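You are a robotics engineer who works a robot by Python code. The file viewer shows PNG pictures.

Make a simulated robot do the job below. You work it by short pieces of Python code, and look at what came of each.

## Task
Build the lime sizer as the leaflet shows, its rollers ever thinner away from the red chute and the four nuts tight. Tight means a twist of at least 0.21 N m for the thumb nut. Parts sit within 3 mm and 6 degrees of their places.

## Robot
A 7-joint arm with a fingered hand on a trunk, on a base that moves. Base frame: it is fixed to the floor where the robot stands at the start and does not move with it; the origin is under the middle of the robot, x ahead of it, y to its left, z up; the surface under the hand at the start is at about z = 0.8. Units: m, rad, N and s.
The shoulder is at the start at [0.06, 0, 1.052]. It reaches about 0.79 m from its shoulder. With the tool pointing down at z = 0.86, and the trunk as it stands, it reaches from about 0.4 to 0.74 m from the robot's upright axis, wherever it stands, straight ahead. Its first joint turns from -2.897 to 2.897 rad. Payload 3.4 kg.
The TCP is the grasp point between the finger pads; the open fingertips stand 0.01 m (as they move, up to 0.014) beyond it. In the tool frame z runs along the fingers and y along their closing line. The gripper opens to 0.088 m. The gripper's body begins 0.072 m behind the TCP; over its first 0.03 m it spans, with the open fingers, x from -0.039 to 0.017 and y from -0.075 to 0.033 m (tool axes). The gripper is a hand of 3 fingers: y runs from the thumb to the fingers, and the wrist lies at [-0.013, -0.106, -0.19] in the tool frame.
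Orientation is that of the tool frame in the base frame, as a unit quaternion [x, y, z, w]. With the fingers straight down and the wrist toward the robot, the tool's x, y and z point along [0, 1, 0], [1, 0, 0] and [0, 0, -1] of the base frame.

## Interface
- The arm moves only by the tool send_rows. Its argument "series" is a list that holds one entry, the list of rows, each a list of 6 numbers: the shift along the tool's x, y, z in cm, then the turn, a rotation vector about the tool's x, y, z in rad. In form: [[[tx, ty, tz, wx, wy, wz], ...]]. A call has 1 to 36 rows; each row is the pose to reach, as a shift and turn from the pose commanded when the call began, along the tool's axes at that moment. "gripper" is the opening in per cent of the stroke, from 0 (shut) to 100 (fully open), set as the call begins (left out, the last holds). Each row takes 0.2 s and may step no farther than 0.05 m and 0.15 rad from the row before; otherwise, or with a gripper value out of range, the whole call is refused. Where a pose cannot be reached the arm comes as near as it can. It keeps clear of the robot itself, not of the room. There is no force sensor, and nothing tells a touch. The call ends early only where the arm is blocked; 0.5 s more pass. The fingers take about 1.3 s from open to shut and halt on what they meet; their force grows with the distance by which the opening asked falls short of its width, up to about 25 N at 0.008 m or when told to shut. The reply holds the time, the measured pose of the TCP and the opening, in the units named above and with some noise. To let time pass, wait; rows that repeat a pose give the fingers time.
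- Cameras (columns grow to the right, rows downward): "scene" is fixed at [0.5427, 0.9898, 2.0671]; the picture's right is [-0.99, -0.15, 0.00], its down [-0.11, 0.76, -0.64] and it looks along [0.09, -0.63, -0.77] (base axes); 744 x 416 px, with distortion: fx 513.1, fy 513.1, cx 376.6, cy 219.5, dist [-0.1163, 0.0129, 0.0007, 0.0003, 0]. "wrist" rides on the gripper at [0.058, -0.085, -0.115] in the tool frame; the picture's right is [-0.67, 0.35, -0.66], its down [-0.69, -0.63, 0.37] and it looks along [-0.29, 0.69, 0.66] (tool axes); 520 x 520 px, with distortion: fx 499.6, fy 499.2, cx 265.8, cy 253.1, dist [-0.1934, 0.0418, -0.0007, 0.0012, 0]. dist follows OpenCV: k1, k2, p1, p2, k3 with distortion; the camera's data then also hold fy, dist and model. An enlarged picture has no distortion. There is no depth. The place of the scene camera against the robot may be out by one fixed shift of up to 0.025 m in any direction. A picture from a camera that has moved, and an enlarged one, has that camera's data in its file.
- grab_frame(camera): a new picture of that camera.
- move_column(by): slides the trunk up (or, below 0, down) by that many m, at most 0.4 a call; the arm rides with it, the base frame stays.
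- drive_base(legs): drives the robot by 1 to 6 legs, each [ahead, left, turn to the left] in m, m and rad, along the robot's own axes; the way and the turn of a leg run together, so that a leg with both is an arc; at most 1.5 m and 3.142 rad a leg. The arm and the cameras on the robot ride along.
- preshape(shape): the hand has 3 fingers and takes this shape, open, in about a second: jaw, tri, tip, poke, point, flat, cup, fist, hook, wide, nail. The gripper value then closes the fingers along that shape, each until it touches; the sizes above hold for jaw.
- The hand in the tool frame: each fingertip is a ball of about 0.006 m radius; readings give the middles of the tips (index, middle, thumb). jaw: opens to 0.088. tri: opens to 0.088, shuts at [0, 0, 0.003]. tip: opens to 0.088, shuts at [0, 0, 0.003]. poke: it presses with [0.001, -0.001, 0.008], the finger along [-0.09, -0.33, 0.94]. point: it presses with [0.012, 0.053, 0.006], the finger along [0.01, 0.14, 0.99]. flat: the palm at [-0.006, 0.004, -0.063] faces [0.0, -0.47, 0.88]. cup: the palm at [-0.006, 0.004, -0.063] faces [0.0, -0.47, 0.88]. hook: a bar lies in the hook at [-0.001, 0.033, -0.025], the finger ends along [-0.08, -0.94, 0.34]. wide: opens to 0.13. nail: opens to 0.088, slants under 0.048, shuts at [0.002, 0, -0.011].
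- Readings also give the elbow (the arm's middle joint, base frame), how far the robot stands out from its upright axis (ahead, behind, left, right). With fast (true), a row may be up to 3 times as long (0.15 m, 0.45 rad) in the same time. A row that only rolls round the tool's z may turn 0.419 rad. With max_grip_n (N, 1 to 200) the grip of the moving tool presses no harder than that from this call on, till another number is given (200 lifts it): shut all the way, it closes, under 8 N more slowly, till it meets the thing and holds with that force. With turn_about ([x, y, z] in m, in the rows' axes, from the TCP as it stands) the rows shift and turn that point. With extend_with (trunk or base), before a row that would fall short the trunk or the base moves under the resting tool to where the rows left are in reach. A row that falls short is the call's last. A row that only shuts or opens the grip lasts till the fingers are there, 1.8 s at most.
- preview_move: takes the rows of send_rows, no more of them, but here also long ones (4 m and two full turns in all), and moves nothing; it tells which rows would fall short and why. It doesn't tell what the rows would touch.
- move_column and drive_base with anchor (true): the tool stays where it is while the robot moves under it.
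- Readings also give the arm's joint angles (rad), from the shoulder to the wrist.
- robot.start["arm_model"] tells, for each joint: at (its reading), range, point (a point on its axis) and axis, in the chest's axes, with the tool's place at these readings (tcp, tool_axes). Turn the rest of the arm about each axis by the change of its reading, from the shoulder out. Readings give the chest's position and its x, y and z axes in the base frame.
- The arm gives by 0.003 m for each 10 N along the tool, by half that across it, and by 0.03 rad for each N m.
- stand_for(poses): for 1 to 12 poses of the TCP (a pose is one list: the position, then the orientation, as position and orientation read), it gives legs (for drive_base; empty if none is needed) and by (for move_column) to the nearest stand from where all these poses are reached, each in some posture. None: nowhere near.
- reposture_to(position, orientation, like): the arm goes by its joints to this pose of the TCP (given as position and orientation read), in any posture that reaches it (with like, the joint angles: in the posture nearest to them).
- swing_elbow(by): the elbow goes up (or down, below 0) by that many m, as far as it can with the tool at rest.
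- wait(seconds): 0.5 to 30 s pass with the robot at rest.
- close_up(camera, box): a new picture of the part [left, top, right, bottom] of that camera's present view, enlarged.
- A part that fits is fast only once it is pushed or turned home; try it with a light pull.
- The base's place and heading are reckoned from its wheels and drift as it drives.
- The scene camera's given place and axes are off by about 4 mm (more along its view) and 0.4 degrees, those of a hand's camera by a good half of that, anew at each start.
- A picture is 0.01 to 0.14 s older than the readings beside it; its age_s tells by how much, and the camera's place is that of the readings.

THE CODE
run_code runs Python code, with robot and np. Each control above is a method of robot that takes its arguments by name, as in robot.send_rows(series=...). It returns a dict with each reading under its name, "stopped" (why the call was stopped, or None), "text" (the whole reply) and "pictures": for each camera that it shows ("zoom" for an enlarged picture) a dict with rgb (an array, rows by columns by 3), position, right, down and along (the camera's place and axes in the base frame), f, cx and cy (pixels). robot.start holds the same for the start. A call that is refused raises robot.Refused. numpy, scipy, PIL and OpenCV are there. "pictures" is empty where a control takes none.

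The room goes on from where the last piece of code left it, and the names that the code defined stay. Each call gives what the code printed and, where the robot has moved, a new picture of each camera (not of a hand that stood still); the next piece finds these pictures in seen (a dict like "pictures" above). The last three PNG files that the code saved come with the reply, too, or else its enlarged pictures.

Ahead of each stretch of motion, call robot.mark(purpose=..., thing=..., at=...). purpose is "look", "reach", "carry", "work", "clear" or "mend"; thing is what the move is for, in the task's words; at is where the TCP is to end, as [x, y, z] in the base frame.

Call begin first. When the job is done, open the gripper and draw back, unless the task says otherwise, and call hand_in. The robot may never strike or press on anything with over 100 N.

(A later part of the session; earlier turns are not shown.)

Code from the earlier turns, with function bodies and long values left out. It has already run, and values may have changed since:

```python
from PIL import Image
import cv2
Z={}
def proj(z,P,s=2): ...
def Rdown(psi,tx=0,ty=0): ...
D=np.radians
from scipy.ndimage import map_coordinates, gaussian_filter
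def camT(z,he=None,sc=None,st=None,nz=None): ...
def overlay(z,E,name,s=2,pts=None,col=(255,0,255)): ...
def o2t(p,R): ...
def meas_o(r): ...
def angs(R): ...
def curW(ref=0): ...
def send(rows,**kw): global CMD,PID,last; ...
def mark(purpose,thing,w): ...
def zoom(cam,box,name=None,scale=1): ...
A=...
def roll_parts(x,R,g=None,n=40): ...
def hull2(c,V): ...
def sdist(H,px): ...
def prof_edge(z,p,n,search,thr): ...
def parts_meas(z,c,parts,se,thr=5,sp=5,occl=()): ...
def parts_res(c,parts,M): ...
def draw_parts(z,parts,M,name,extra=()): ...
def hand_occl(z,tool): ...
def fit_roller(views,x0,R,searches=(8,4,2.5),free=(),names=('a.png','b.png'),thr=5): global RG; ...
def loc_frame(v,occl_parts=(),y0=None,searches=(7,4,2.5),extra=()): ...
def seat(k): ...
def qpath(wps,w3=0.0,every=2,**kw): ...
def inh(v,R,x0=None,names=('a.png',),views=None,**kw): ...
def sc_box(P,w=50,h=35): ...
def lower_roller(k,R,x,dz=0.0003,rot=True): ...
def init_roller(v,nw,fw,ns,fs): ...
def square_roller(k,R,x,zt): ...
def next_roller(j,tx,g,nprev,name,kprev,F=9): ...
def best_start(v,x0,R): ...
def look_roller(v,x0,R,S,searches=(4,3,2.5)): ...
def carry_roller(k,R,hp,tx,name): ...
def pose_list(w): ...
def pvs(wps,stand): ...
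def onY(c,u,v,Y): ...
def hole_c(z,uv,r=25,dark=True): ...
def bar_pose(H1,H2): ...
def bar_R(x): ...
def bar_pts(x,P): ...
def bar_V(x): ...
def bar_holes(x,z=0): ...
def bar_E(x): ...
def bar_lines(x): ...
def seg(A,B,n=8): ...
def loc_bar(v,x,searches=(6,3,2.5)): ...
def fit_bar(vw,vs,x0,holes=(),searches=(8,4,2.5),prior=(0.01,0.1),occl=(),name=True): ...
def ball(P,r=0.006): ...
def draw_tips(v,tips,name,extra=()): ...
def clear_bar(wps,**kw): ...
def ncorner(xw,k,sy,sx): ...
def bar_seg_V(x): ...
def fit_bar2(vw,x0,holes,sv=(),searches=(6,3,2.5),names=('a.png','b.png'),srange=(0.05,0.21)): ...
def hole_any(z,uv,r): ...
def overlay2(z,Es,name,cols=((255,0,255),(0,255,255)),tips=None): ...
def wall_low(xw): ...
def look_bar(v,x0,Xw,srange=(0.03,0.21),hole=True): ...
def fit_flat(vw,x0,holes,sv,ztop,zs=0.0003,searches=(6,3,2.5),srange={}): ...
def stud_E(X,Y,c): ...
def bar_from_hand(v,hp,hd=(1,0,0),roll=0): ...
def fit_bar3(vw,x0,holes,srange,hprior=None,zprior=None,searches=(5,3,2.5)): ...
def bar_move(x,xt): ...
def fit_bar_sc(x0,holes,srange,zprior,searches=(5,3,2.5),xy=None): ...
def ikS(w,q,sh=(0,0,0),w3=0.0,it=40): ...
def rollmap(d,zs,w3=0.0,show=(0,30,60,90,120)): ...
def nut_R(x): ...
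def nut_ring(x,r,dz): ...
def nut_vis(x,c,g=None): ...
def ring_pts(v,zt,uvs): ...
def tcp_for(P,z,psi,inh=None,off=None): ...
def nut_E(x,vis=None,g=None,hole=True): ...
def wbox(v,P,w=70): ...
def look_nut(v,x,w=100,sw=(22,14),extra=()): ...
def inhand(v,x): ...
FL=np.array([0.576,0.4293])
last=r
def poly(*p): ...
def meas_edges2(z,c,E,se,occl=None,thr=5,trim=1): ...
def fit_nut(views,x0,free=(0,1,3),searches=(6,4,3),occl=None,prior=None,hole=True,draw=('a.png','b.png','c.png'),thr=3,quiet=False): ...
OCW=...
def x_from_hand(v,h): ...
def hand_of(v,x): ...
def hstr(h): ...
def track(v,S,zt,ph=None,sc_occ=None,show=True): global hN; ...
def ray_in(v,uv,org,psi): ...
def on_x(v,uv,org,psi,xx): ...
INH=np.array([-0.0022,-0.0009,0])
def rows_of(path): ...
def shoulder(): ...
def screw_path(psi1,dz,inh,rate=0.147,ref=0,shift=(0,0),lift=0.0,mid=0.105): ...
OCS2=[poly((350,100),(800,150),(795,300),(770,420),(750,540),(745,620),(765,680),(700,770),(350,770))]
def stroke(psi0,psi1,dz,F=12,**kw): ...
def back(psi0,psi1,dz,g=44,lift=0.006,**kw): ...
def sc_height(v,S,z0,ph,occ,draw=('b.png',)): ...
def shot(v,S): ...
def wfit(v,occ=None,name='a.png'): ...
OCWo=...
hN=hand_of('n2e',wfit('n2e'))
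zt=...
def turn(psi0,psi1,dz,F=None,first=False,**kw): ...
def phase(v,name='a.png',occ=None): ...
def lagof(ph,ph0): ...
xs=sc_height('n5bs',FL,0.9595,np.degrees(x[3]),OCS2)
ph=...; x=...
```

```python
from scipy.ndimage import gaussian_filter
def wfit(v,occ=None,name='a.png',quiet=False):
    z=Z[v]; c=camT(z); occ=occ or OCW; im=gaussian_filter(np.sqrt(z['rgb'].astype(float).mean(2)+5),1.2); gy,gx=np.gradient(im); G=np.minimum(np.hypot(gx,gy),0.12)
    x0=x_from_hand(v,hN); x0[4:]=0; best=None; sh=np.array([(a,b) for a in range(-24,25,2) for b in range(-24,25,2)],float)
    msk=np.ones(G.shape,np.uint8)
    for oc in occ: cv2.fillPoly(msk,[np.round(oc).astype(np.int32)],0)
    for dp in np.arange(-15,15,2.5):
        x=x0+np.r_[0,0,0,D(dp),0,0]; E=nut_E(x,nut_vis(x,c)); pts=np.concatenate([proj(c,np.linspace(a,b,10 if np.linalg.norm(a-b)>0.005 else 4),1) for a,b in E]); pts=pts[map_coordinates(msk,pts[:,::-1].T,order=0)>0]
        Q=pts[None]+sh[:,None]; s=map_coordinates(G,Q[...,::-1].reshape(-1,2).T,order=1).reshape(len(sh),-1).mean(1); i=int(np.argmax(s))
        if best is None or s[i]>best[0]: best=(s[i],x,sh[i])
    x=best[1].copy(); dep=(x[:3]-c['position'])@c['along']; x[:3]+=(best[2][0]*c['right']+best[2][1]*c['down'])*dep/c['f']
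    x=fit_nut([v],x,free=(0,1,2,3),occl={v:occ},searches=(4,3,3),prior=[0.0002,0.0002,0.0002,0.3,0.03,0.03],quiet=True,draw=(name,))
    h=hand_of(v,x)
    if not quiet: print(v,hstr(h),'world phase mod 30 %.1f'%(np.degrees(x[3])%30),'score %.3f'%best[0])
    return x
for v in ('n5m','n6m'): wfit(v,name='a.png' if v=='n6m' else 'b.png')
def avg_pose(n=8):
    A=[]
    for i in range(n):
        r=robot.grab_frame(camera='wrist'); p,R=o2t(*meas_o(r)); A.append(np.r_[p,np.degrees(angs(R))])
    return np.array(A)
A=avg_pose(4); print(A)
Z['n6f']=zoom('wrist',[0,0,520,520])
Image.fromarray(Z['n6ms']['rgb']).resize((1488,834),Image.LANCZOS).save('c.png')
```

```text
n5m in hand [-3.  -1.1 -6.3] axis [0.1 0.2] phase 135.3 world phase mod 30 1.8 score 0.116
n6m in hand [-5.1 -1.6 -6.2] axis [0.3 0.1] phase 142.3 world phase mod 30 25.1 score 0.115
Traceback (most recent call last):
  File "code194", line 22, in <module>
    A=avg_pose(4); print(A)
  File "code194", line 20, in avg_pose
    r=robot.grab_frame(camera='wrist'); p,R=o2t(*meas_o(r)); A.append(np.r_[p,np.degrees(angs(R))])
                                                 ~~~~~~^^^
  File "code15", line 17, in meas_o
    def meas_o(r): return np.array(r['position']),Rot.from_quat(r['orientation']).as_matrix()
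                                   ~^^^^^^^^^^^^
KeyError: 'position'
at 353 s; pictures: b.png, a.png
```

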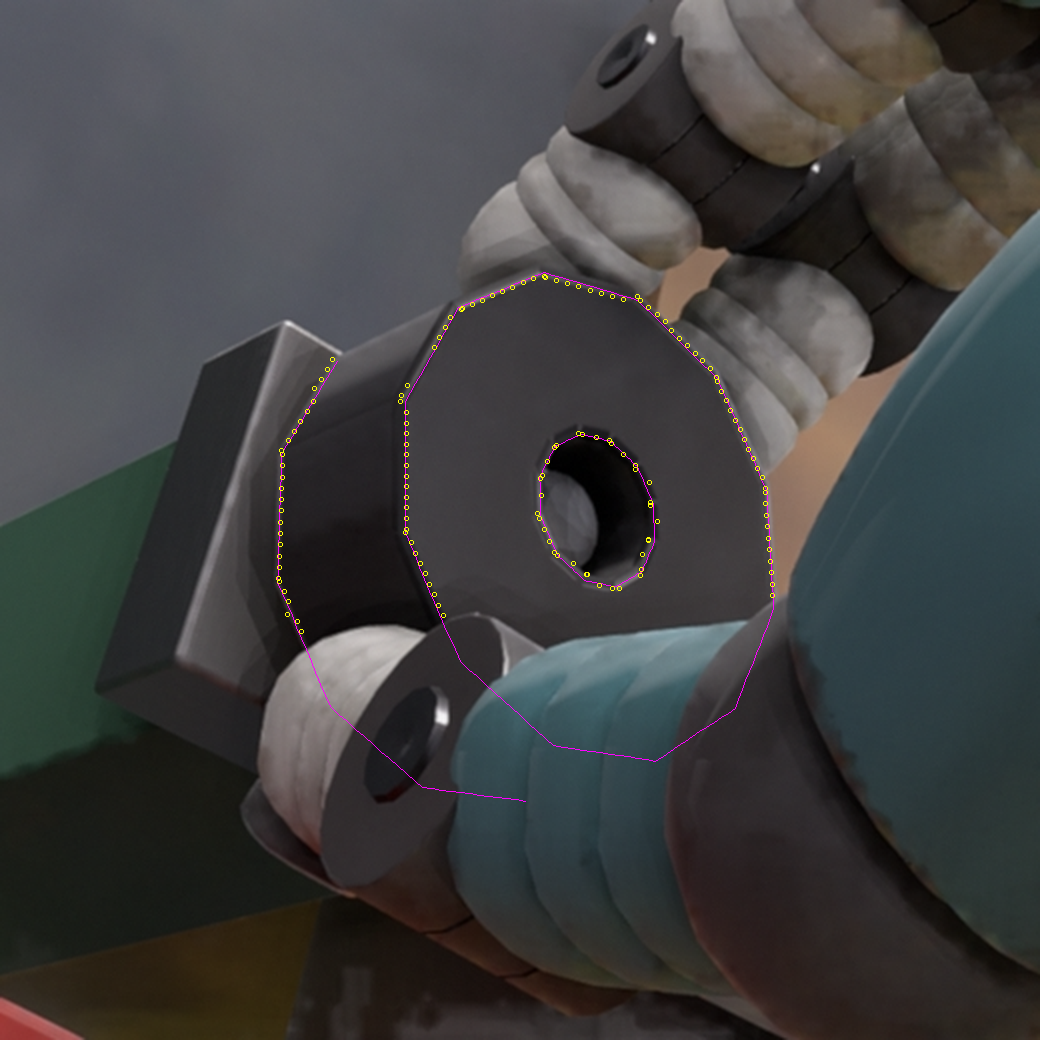

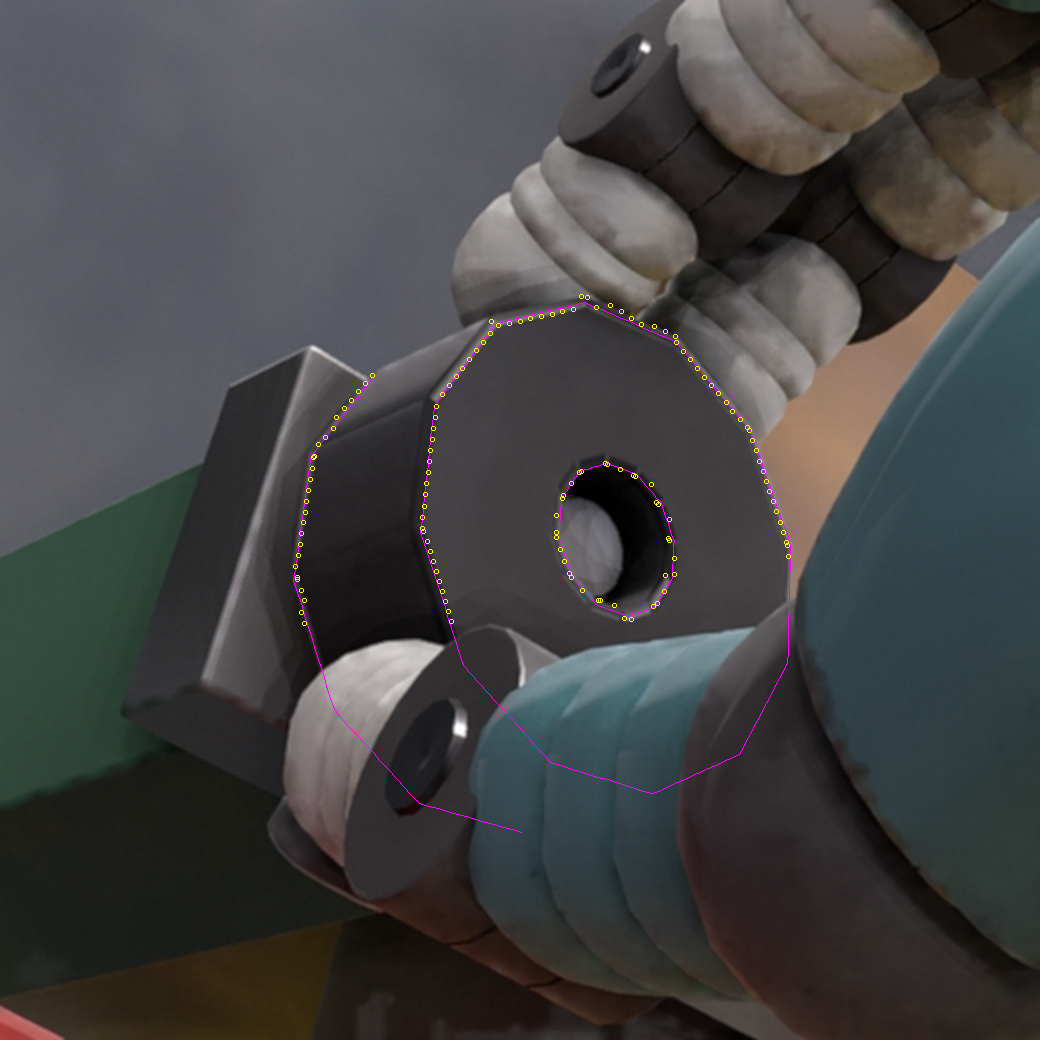

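```python
a=Z['n5ms']['rgb']; b=Z['n6ms']['rgb']
Image.fromarray(np.concatenate([a,b],0)).resize((1116,1251),Image.LANCZOS).save('a.png')
g=np.stack([a.mean(2),b.mean(2),b.mean(2)],2); Image.fromarray((255*(g/255)**0.7).astype(np.uint8)).resize((1488,834),Image.LANCZOS).save('b.png')
a=Z['n5m']['rgb']; b=Z['n6m']['rgb']
g=np.stack([a.mean(2),b.mean(2),b.mean(2)],2); Image.fromarray((255*(g/255)**0.7).astype(np.uint8)).resize((1040,1040),Image.LANCZOS).save('c.png')
```

```text
at 353 s; pictures: a.png, b.png, c.png
```

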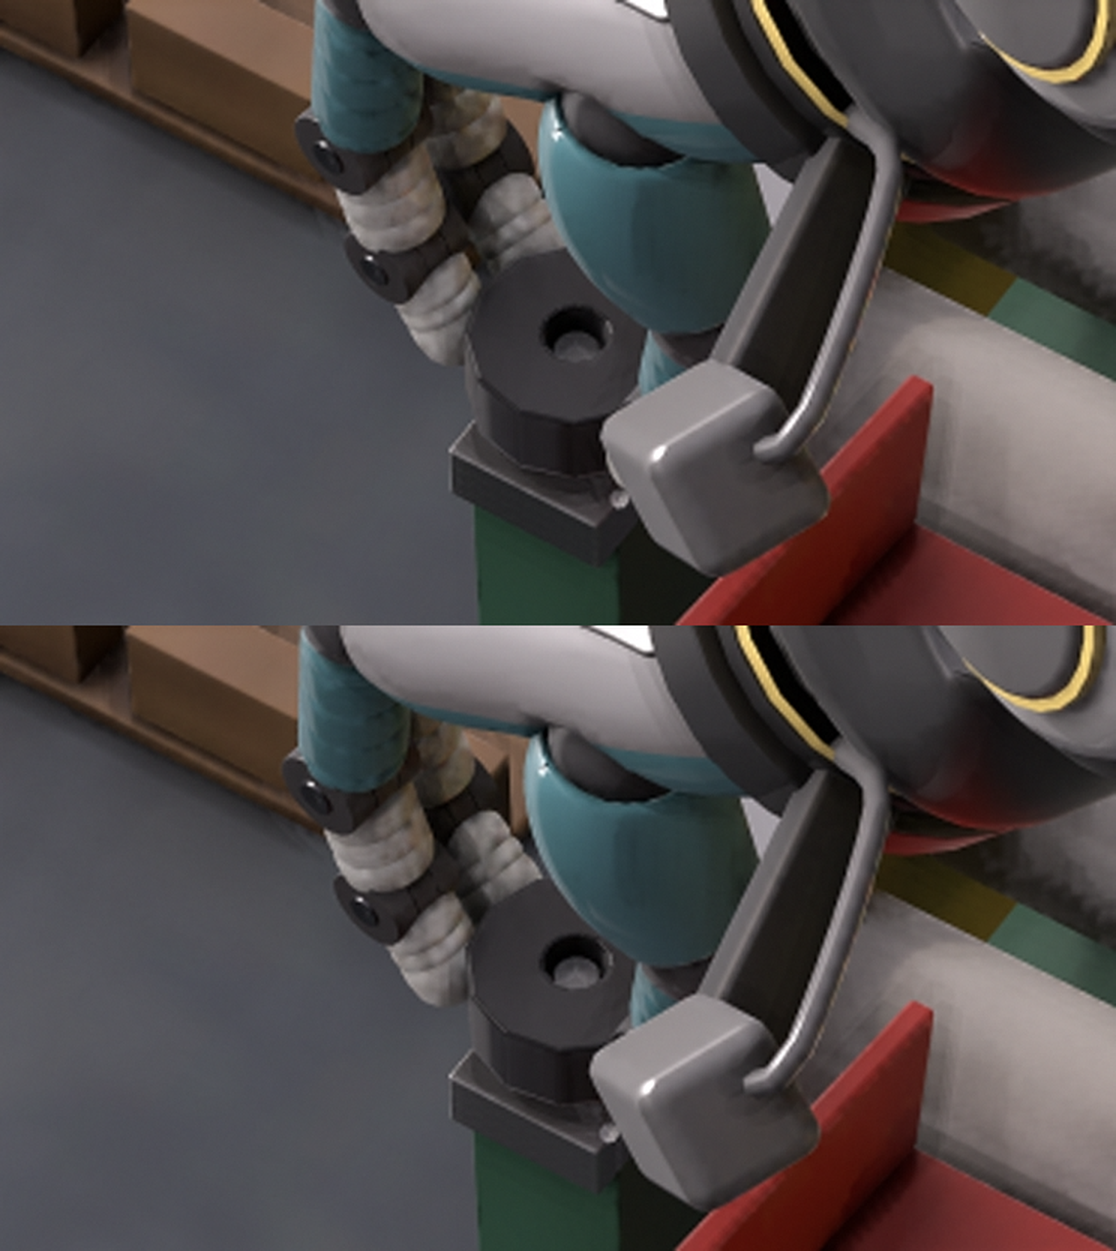

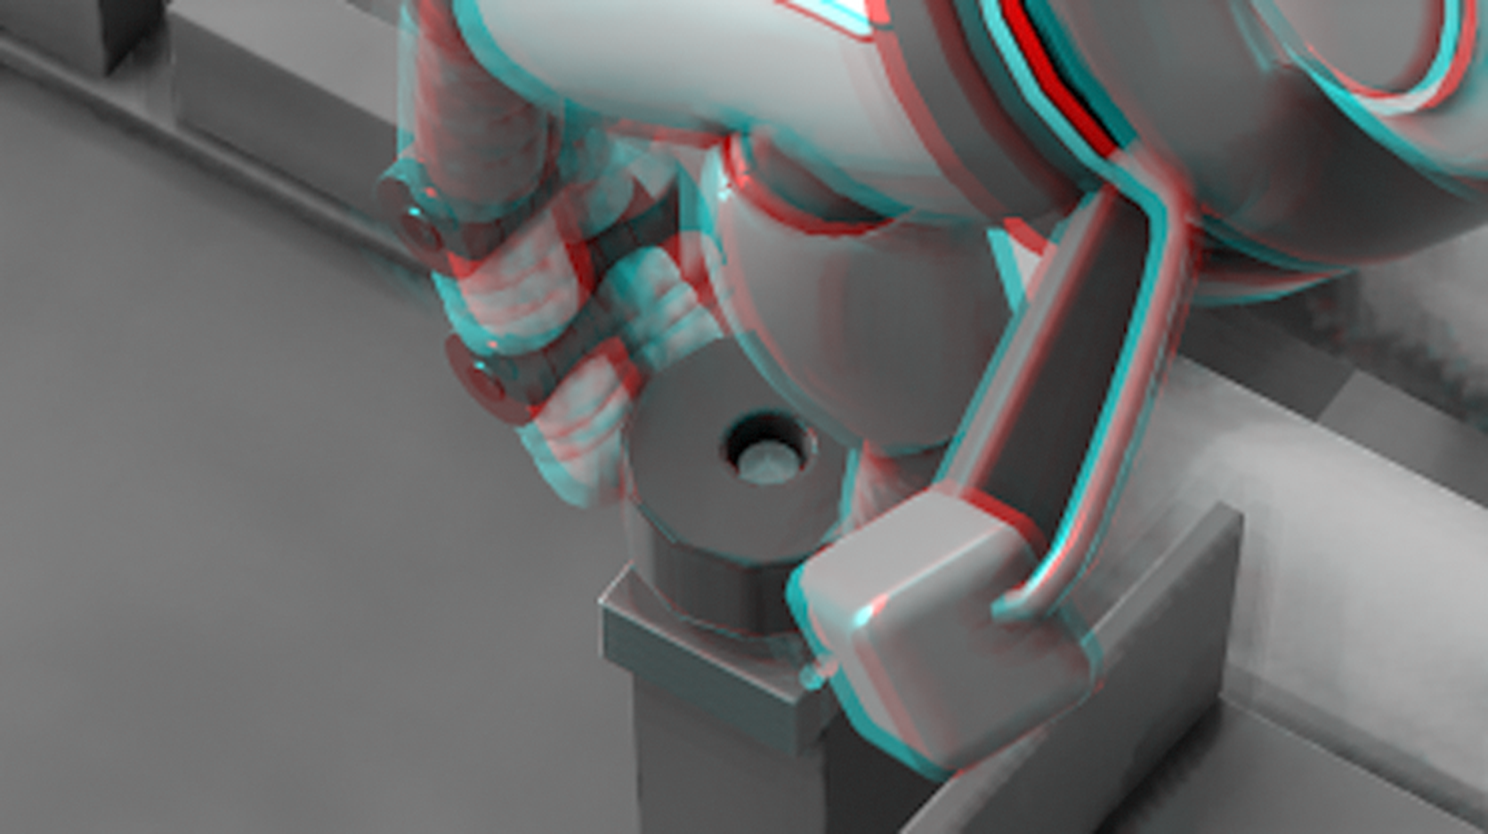

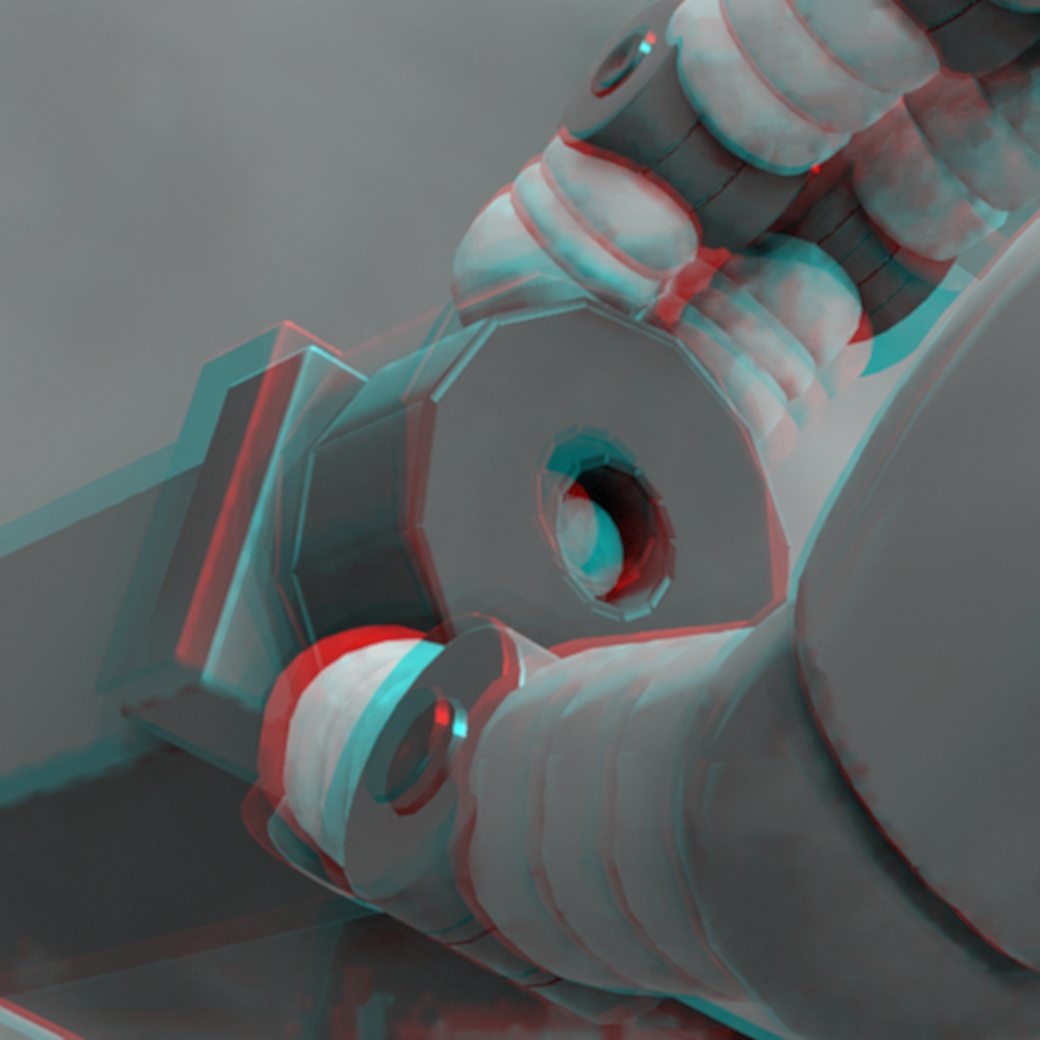

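```python
turn(-13,-48,0.0,F=20,first=True,rate=0.1,mid=0.09); shot('n6t',FL); x=wfit('n6t')
Image.fromarray(Z['n6ts']['rgb']).resize((1488,834),Image.LANCZOS).save('b.png')
```

```text
t 355.6 stopped None meas [0.5871 0.4328 0.9528] [-47.33  -0.43   0.51] cmd [0.5798 0.4291 0.9526] [-48.   0.   0.] gap 0.0097 q [-0.836, 0.398, -1.079, 1.808, -0.101, 0.616, 0.791] trunk 0.115
[[0.0077, 0.0059, 0.002], [-0.0078, 0.0151, 0.004], [0.0089, 0.0004, -0.0019]]
cam in tool [ 0.0571 -0.0878 -0.1144] [ 0.0011 -0.0003 -0.0033]
n6t in hand [-2.8  0.5 -8.1] axis [0.4 0.4] phase 139.7 world phase mod 30 23.1 score 0.084
at 356 s; pictures: scene, wrist, a.png, b.png
```

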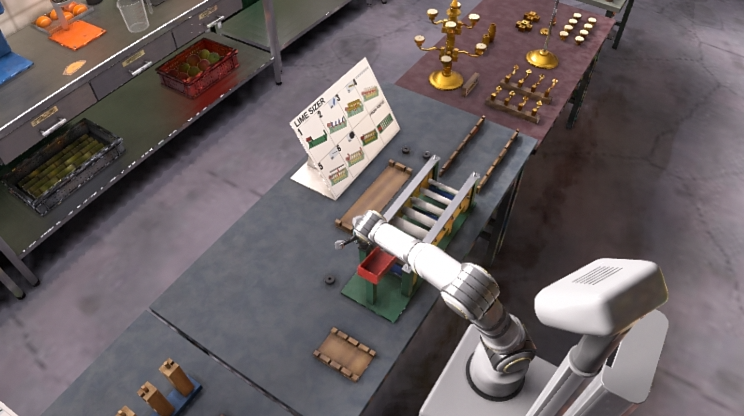

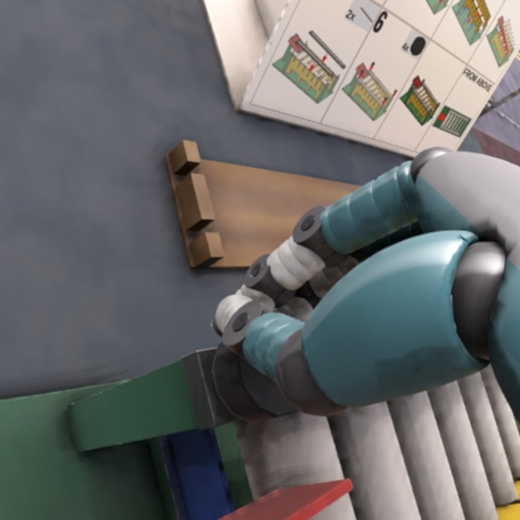

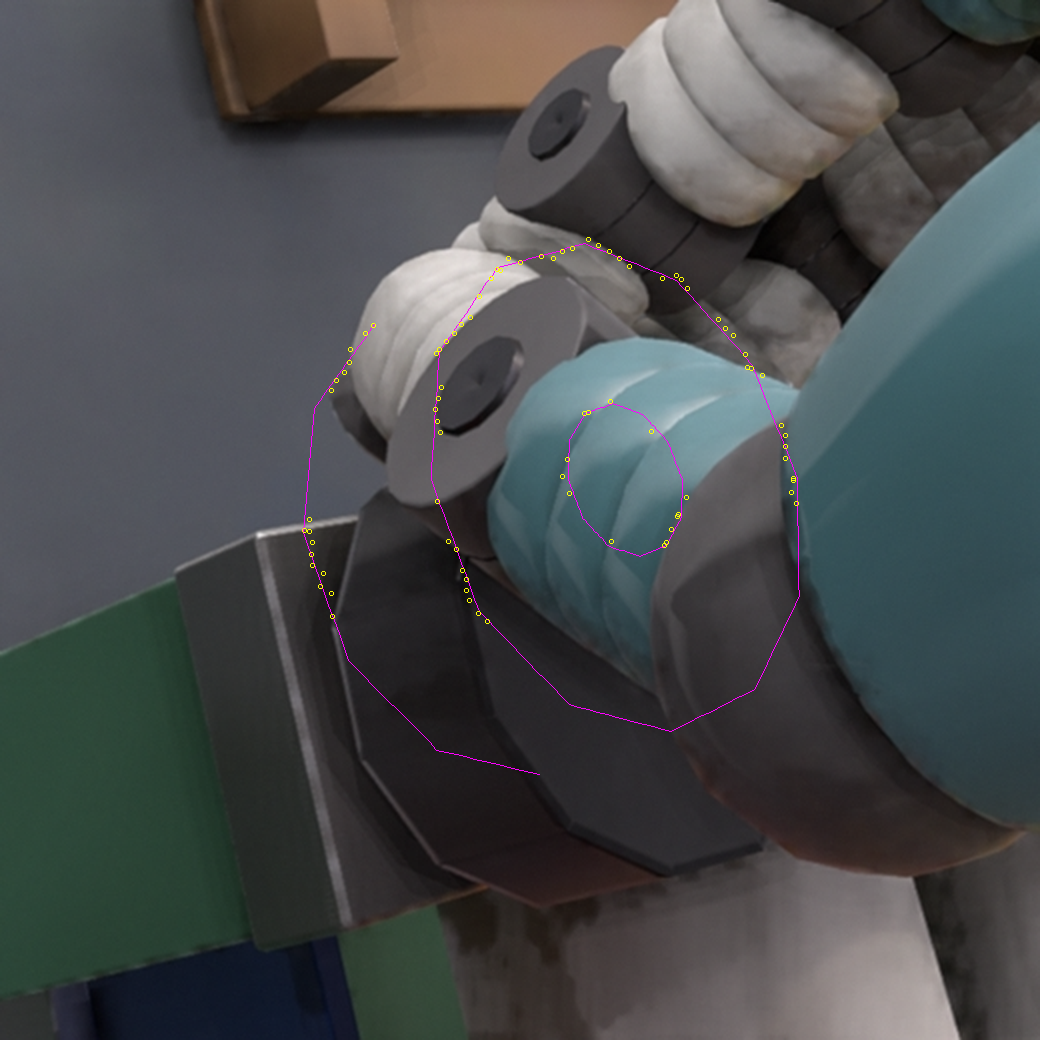

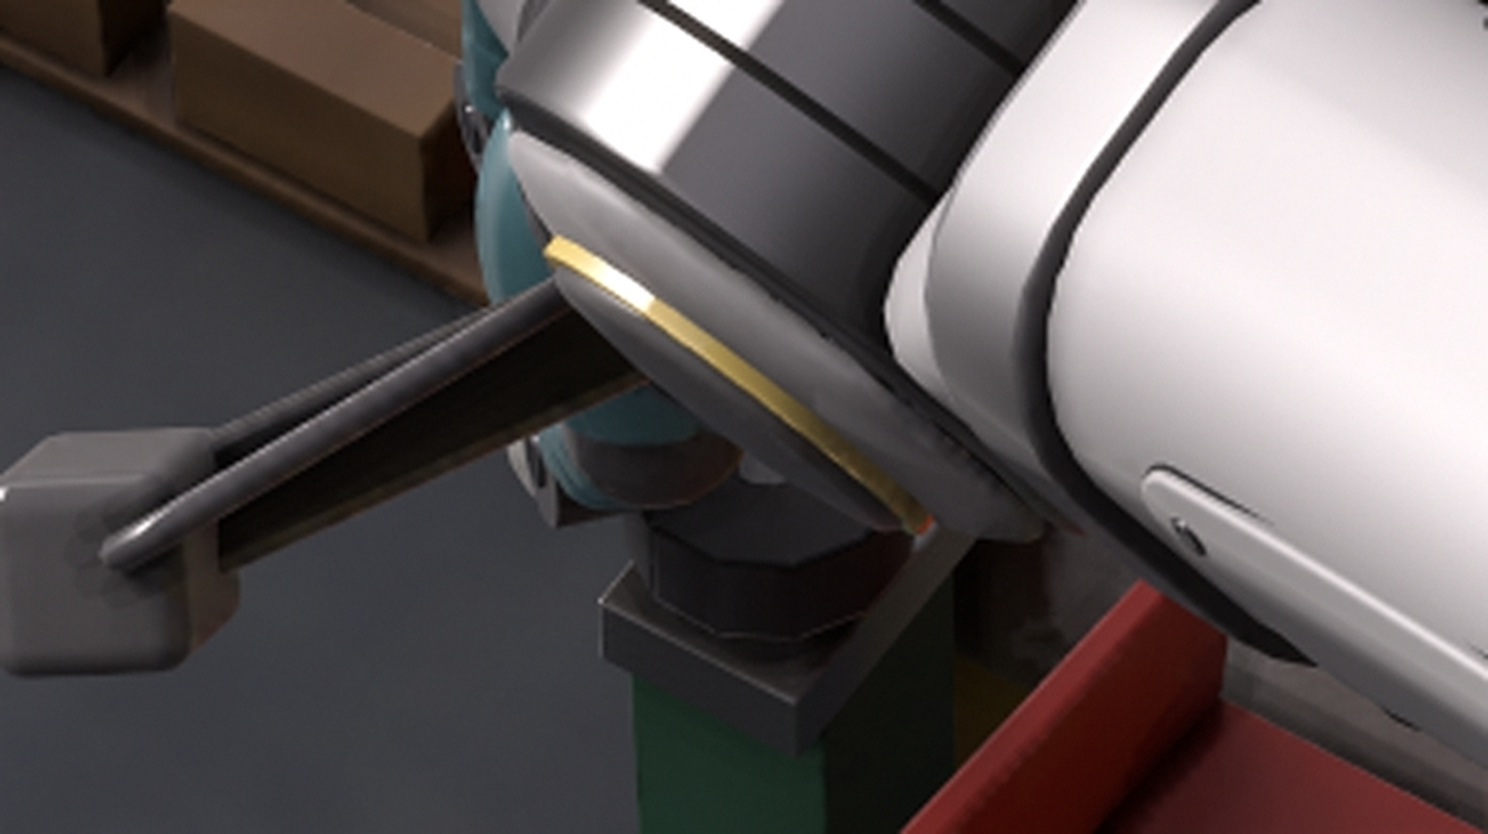

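```python
Z['n6tf']=zoom('wrist',[0,0,520,520])
c=curW(-0.8); R=Rdown(c[3])
def tl(x,y,up): return c+np.r_[R@np.array([x,y,-up]),0,0,0]
path=[tl(0.005,0.0013,0),tl(0.010,0.0027,0),tl(0.0145,0.004,0.001),tl(0.0165,0.0045,0.008),tl(0.016,0.004,0.017)]
mark('mend','first thumb nut',path[-1])
r=send(rows_of(path)); print(r['fingertips'])
shot('n6u',FL); Z['n6uf']=zoom('wrist',[0,0,520,520])
xs=np.r_[FL,0.9591,D(25.1),0,0]
overlay(Z['n6us'],nut_E(xs,nut_vis(xs,camT(Z['n6us']))),'b.png'); overlay(Z['n6ts'],nut_E(xs,nut_vis(xs,camT(Z['n6ts']))),'a.png');  overlay(Z['n6ms'],nut_E(xs,nut_vis(xs,camT(Z['n6ms']))),'c.png')
```

```text
t 357.2 stopped None meas [0.5937 0.4368 0.9695] [-48.02  -0.15   0.21] cmd [0.5944 0.4368 0.9696] [-48.   0.   0.] gap 0.0026 q [-0.806, 0.419, -1.054, 1.719, -0.08, 0.7, 0.777] trunk 0.115
[[0.006, -0.002, 0.0006], [-0.009, 0.0055, 0.0018], [0.0003, 0.0071, -0.0043]]
cam in tool [ 0.059  -0.0868 -0.1156] [ 0.0006  0.0018 -0.0063]
at 357 s; pictures: scene, wrist, b.png, a.png, c.png
```

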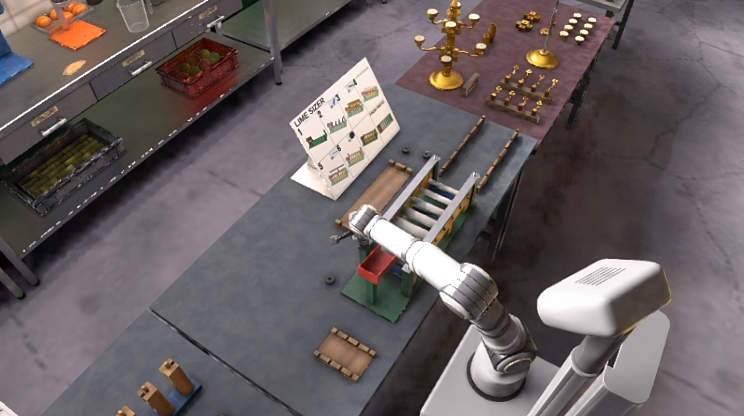

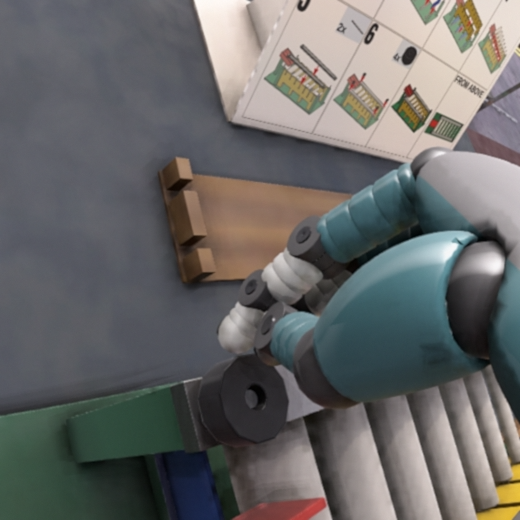

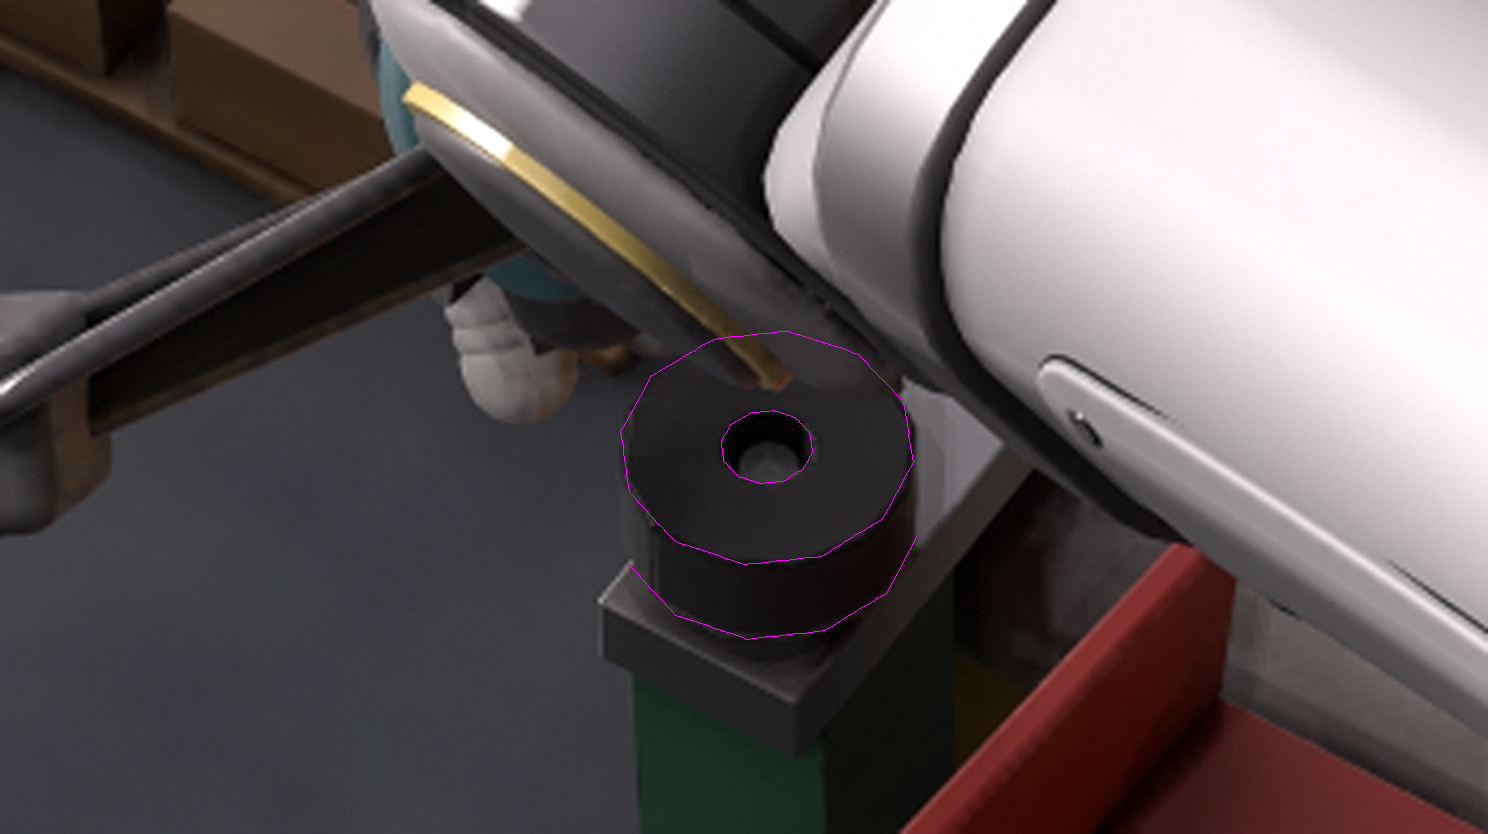

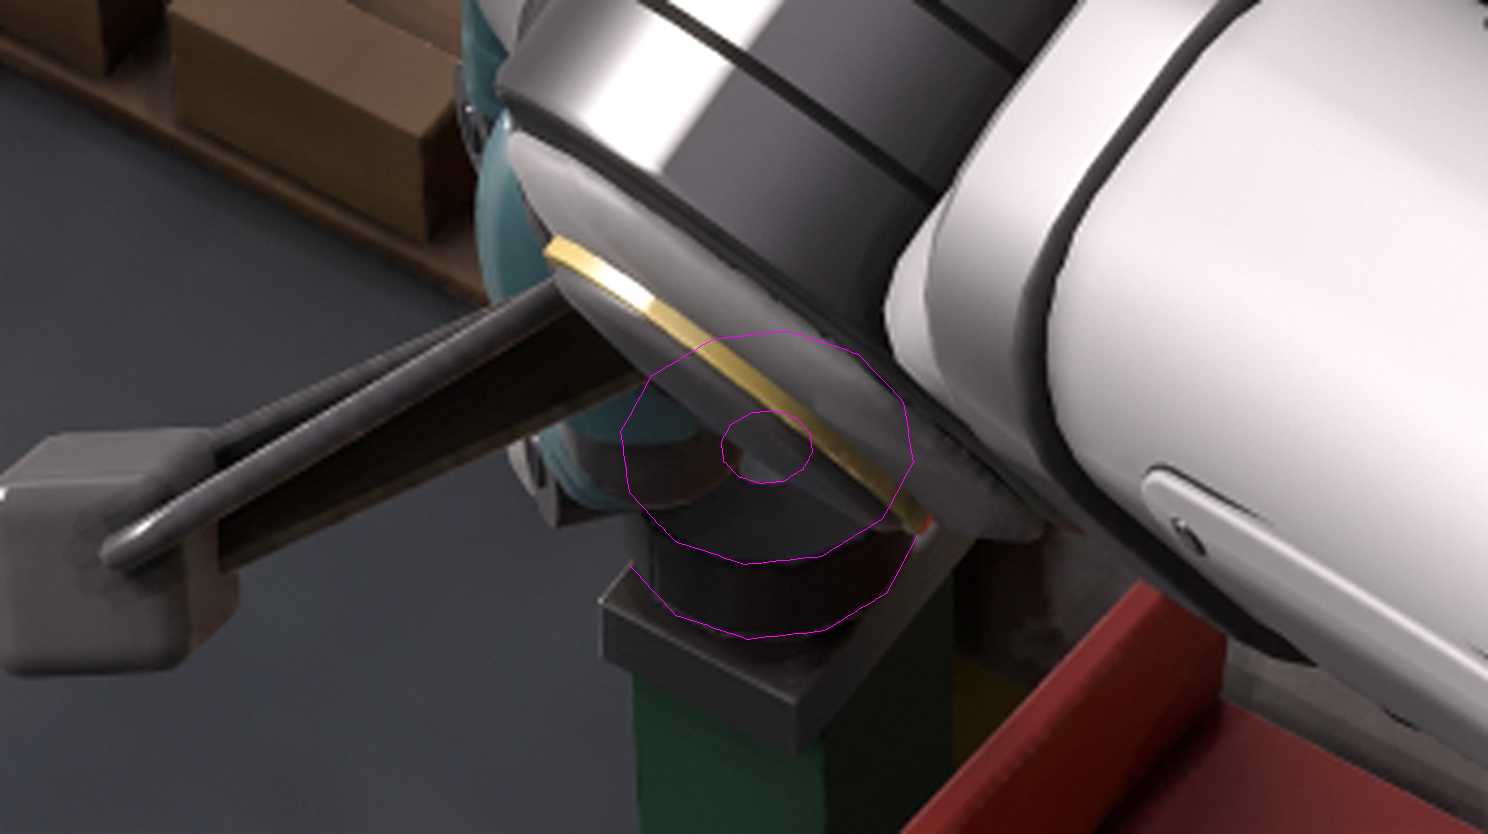

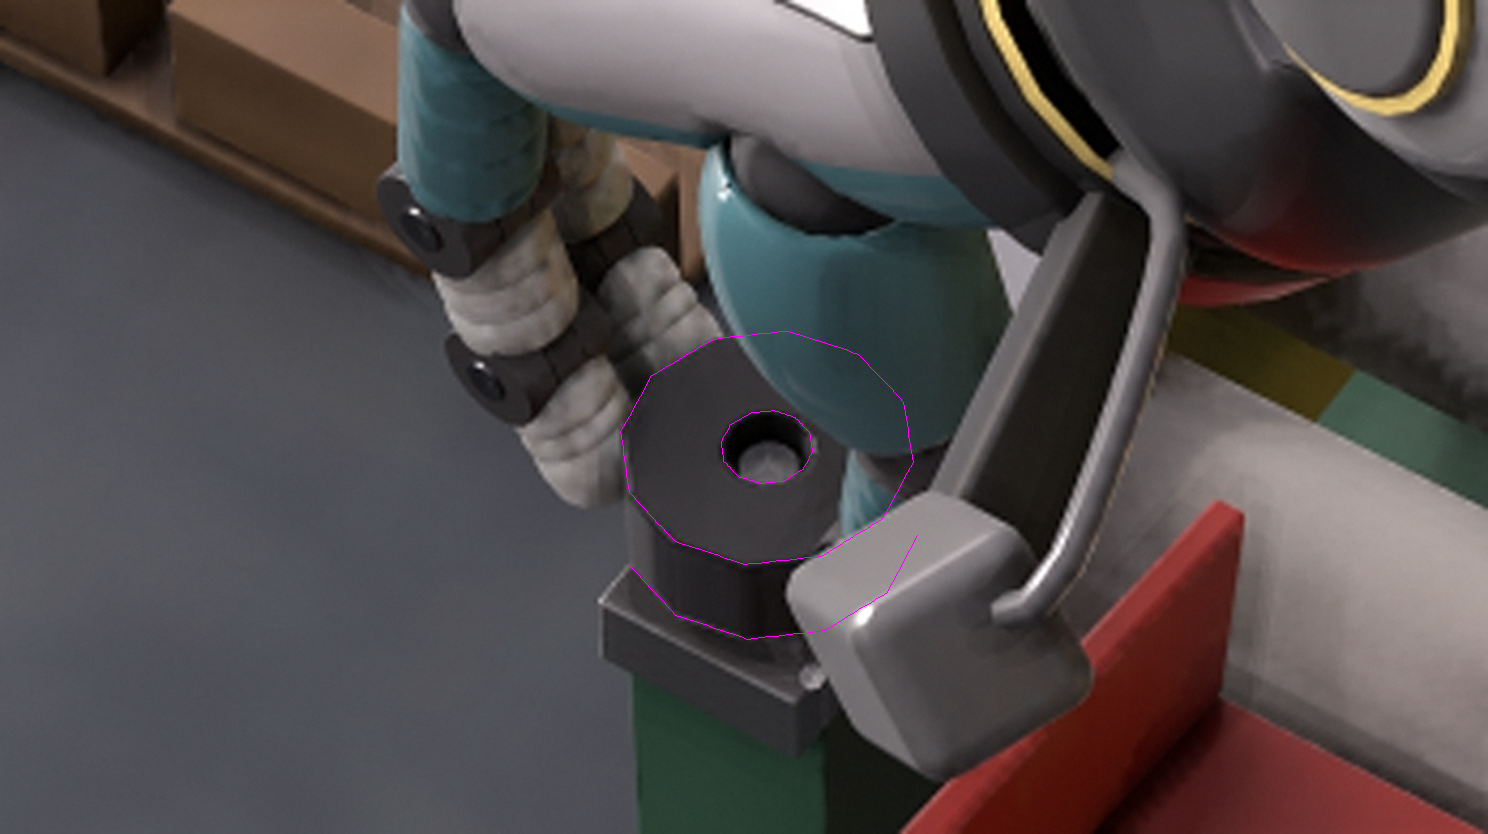

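```python
def wfit_free(v,S,zt,occ=(),name='a.png',rng=30,c0=None):
    z=Z[v]; c=camT(z); im=gaussian_filter(np.sqrt(z['rgb'].astype(float).mean(2)+5),1.2); gy,gx=np.gradient(im); G=np.minimum(np.hypot(gx,gy),0.08)
    x0=np.r_[S,zt,0,0,0]; best=None; sh=np.array([(a,b) for a in range(-rng,rng+1,2) for b in range(-rng,rng+1,2)],float) if rng else np.zeros((1,2))
    msk=np.ones(G.shape,np.uint8)
    for oc in occ: cv2.fillPoly(msk,[np.round(oc).astype(np.int32)],0)
    for dp in np.arange(0,30,2.0):
        x=x0+np.r_[0,0,0,D(dp),0,0]; E=nut_E(x,nut_vis(x,c)); pts=np.concatenate([proj(c,np.linspace(a,b,10 if np.linalg.norm(a-b)>0.005 else 4),1) for a,b in E]); pts=pts[map_coordinates(msk,pts[:,::-1].T,order=0)>0]
        Q=pts[None]+sh[:,None]; s=map_coordinates(G,Q[...,::-1].reshape(-1,2).T,order=1).reshape(len(sh),-1).mean(1); i=int(np.argmax(s))
        if best is None or s[i]>best[0]: best=(s[i],x,sh[i])
    x=best[1].copy(); dep=(x[:3]-c['position'])@c['along']; x[:3]+=(best[2][0]*c['right']+best[2][1]*c['down'])*dep/c['f']
    x=fit_nut([v],x,free=(0,1,2,3),occl={v:list(occ)},searches=(4,3,3),prior=[0.0002,0.0002,0.0002,0.3,0.03,0.03],quiet=True,draw=(name,),thr=2)
    print(v,x[:3],'world phase mod 30 %.1f'%(np.degrees(x[3])%30),'score %.3f'%best[0]); return x
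Z['n6uz']=zoom('wrist',[170,325,320,475])
x=wfit_free('n6uz',FL,0.959,[poly((560,0),(600,230),(760,290),(1040,560),(1040,0))])
x=wfit_free('n6t',FL,0.959,[poly((300,0),(380,490),(480,570),(660,700),(700,800),(800,860),(1040,880),(1040,0))],name='b.png')
print(Z['n6uz']['rgb'].shape)
im=Z['n6uz']['rgb'].astype(float); Image.fromarray((255*(im/255)**0.5).astype(np.uint8)).resize((1040,1040),Image.LANCZOS).save('c.png')
```

```text
n6uz [0.5765 0.4292 0.9593] world phase mod 30 13.7 score 0.077
n6t [0.5754 0.4295 0.9588] world phase mod 30 12.7 score 0.079
(520, 520, 3)
at 357 s; pictures: a.png, b.png, c.png
```

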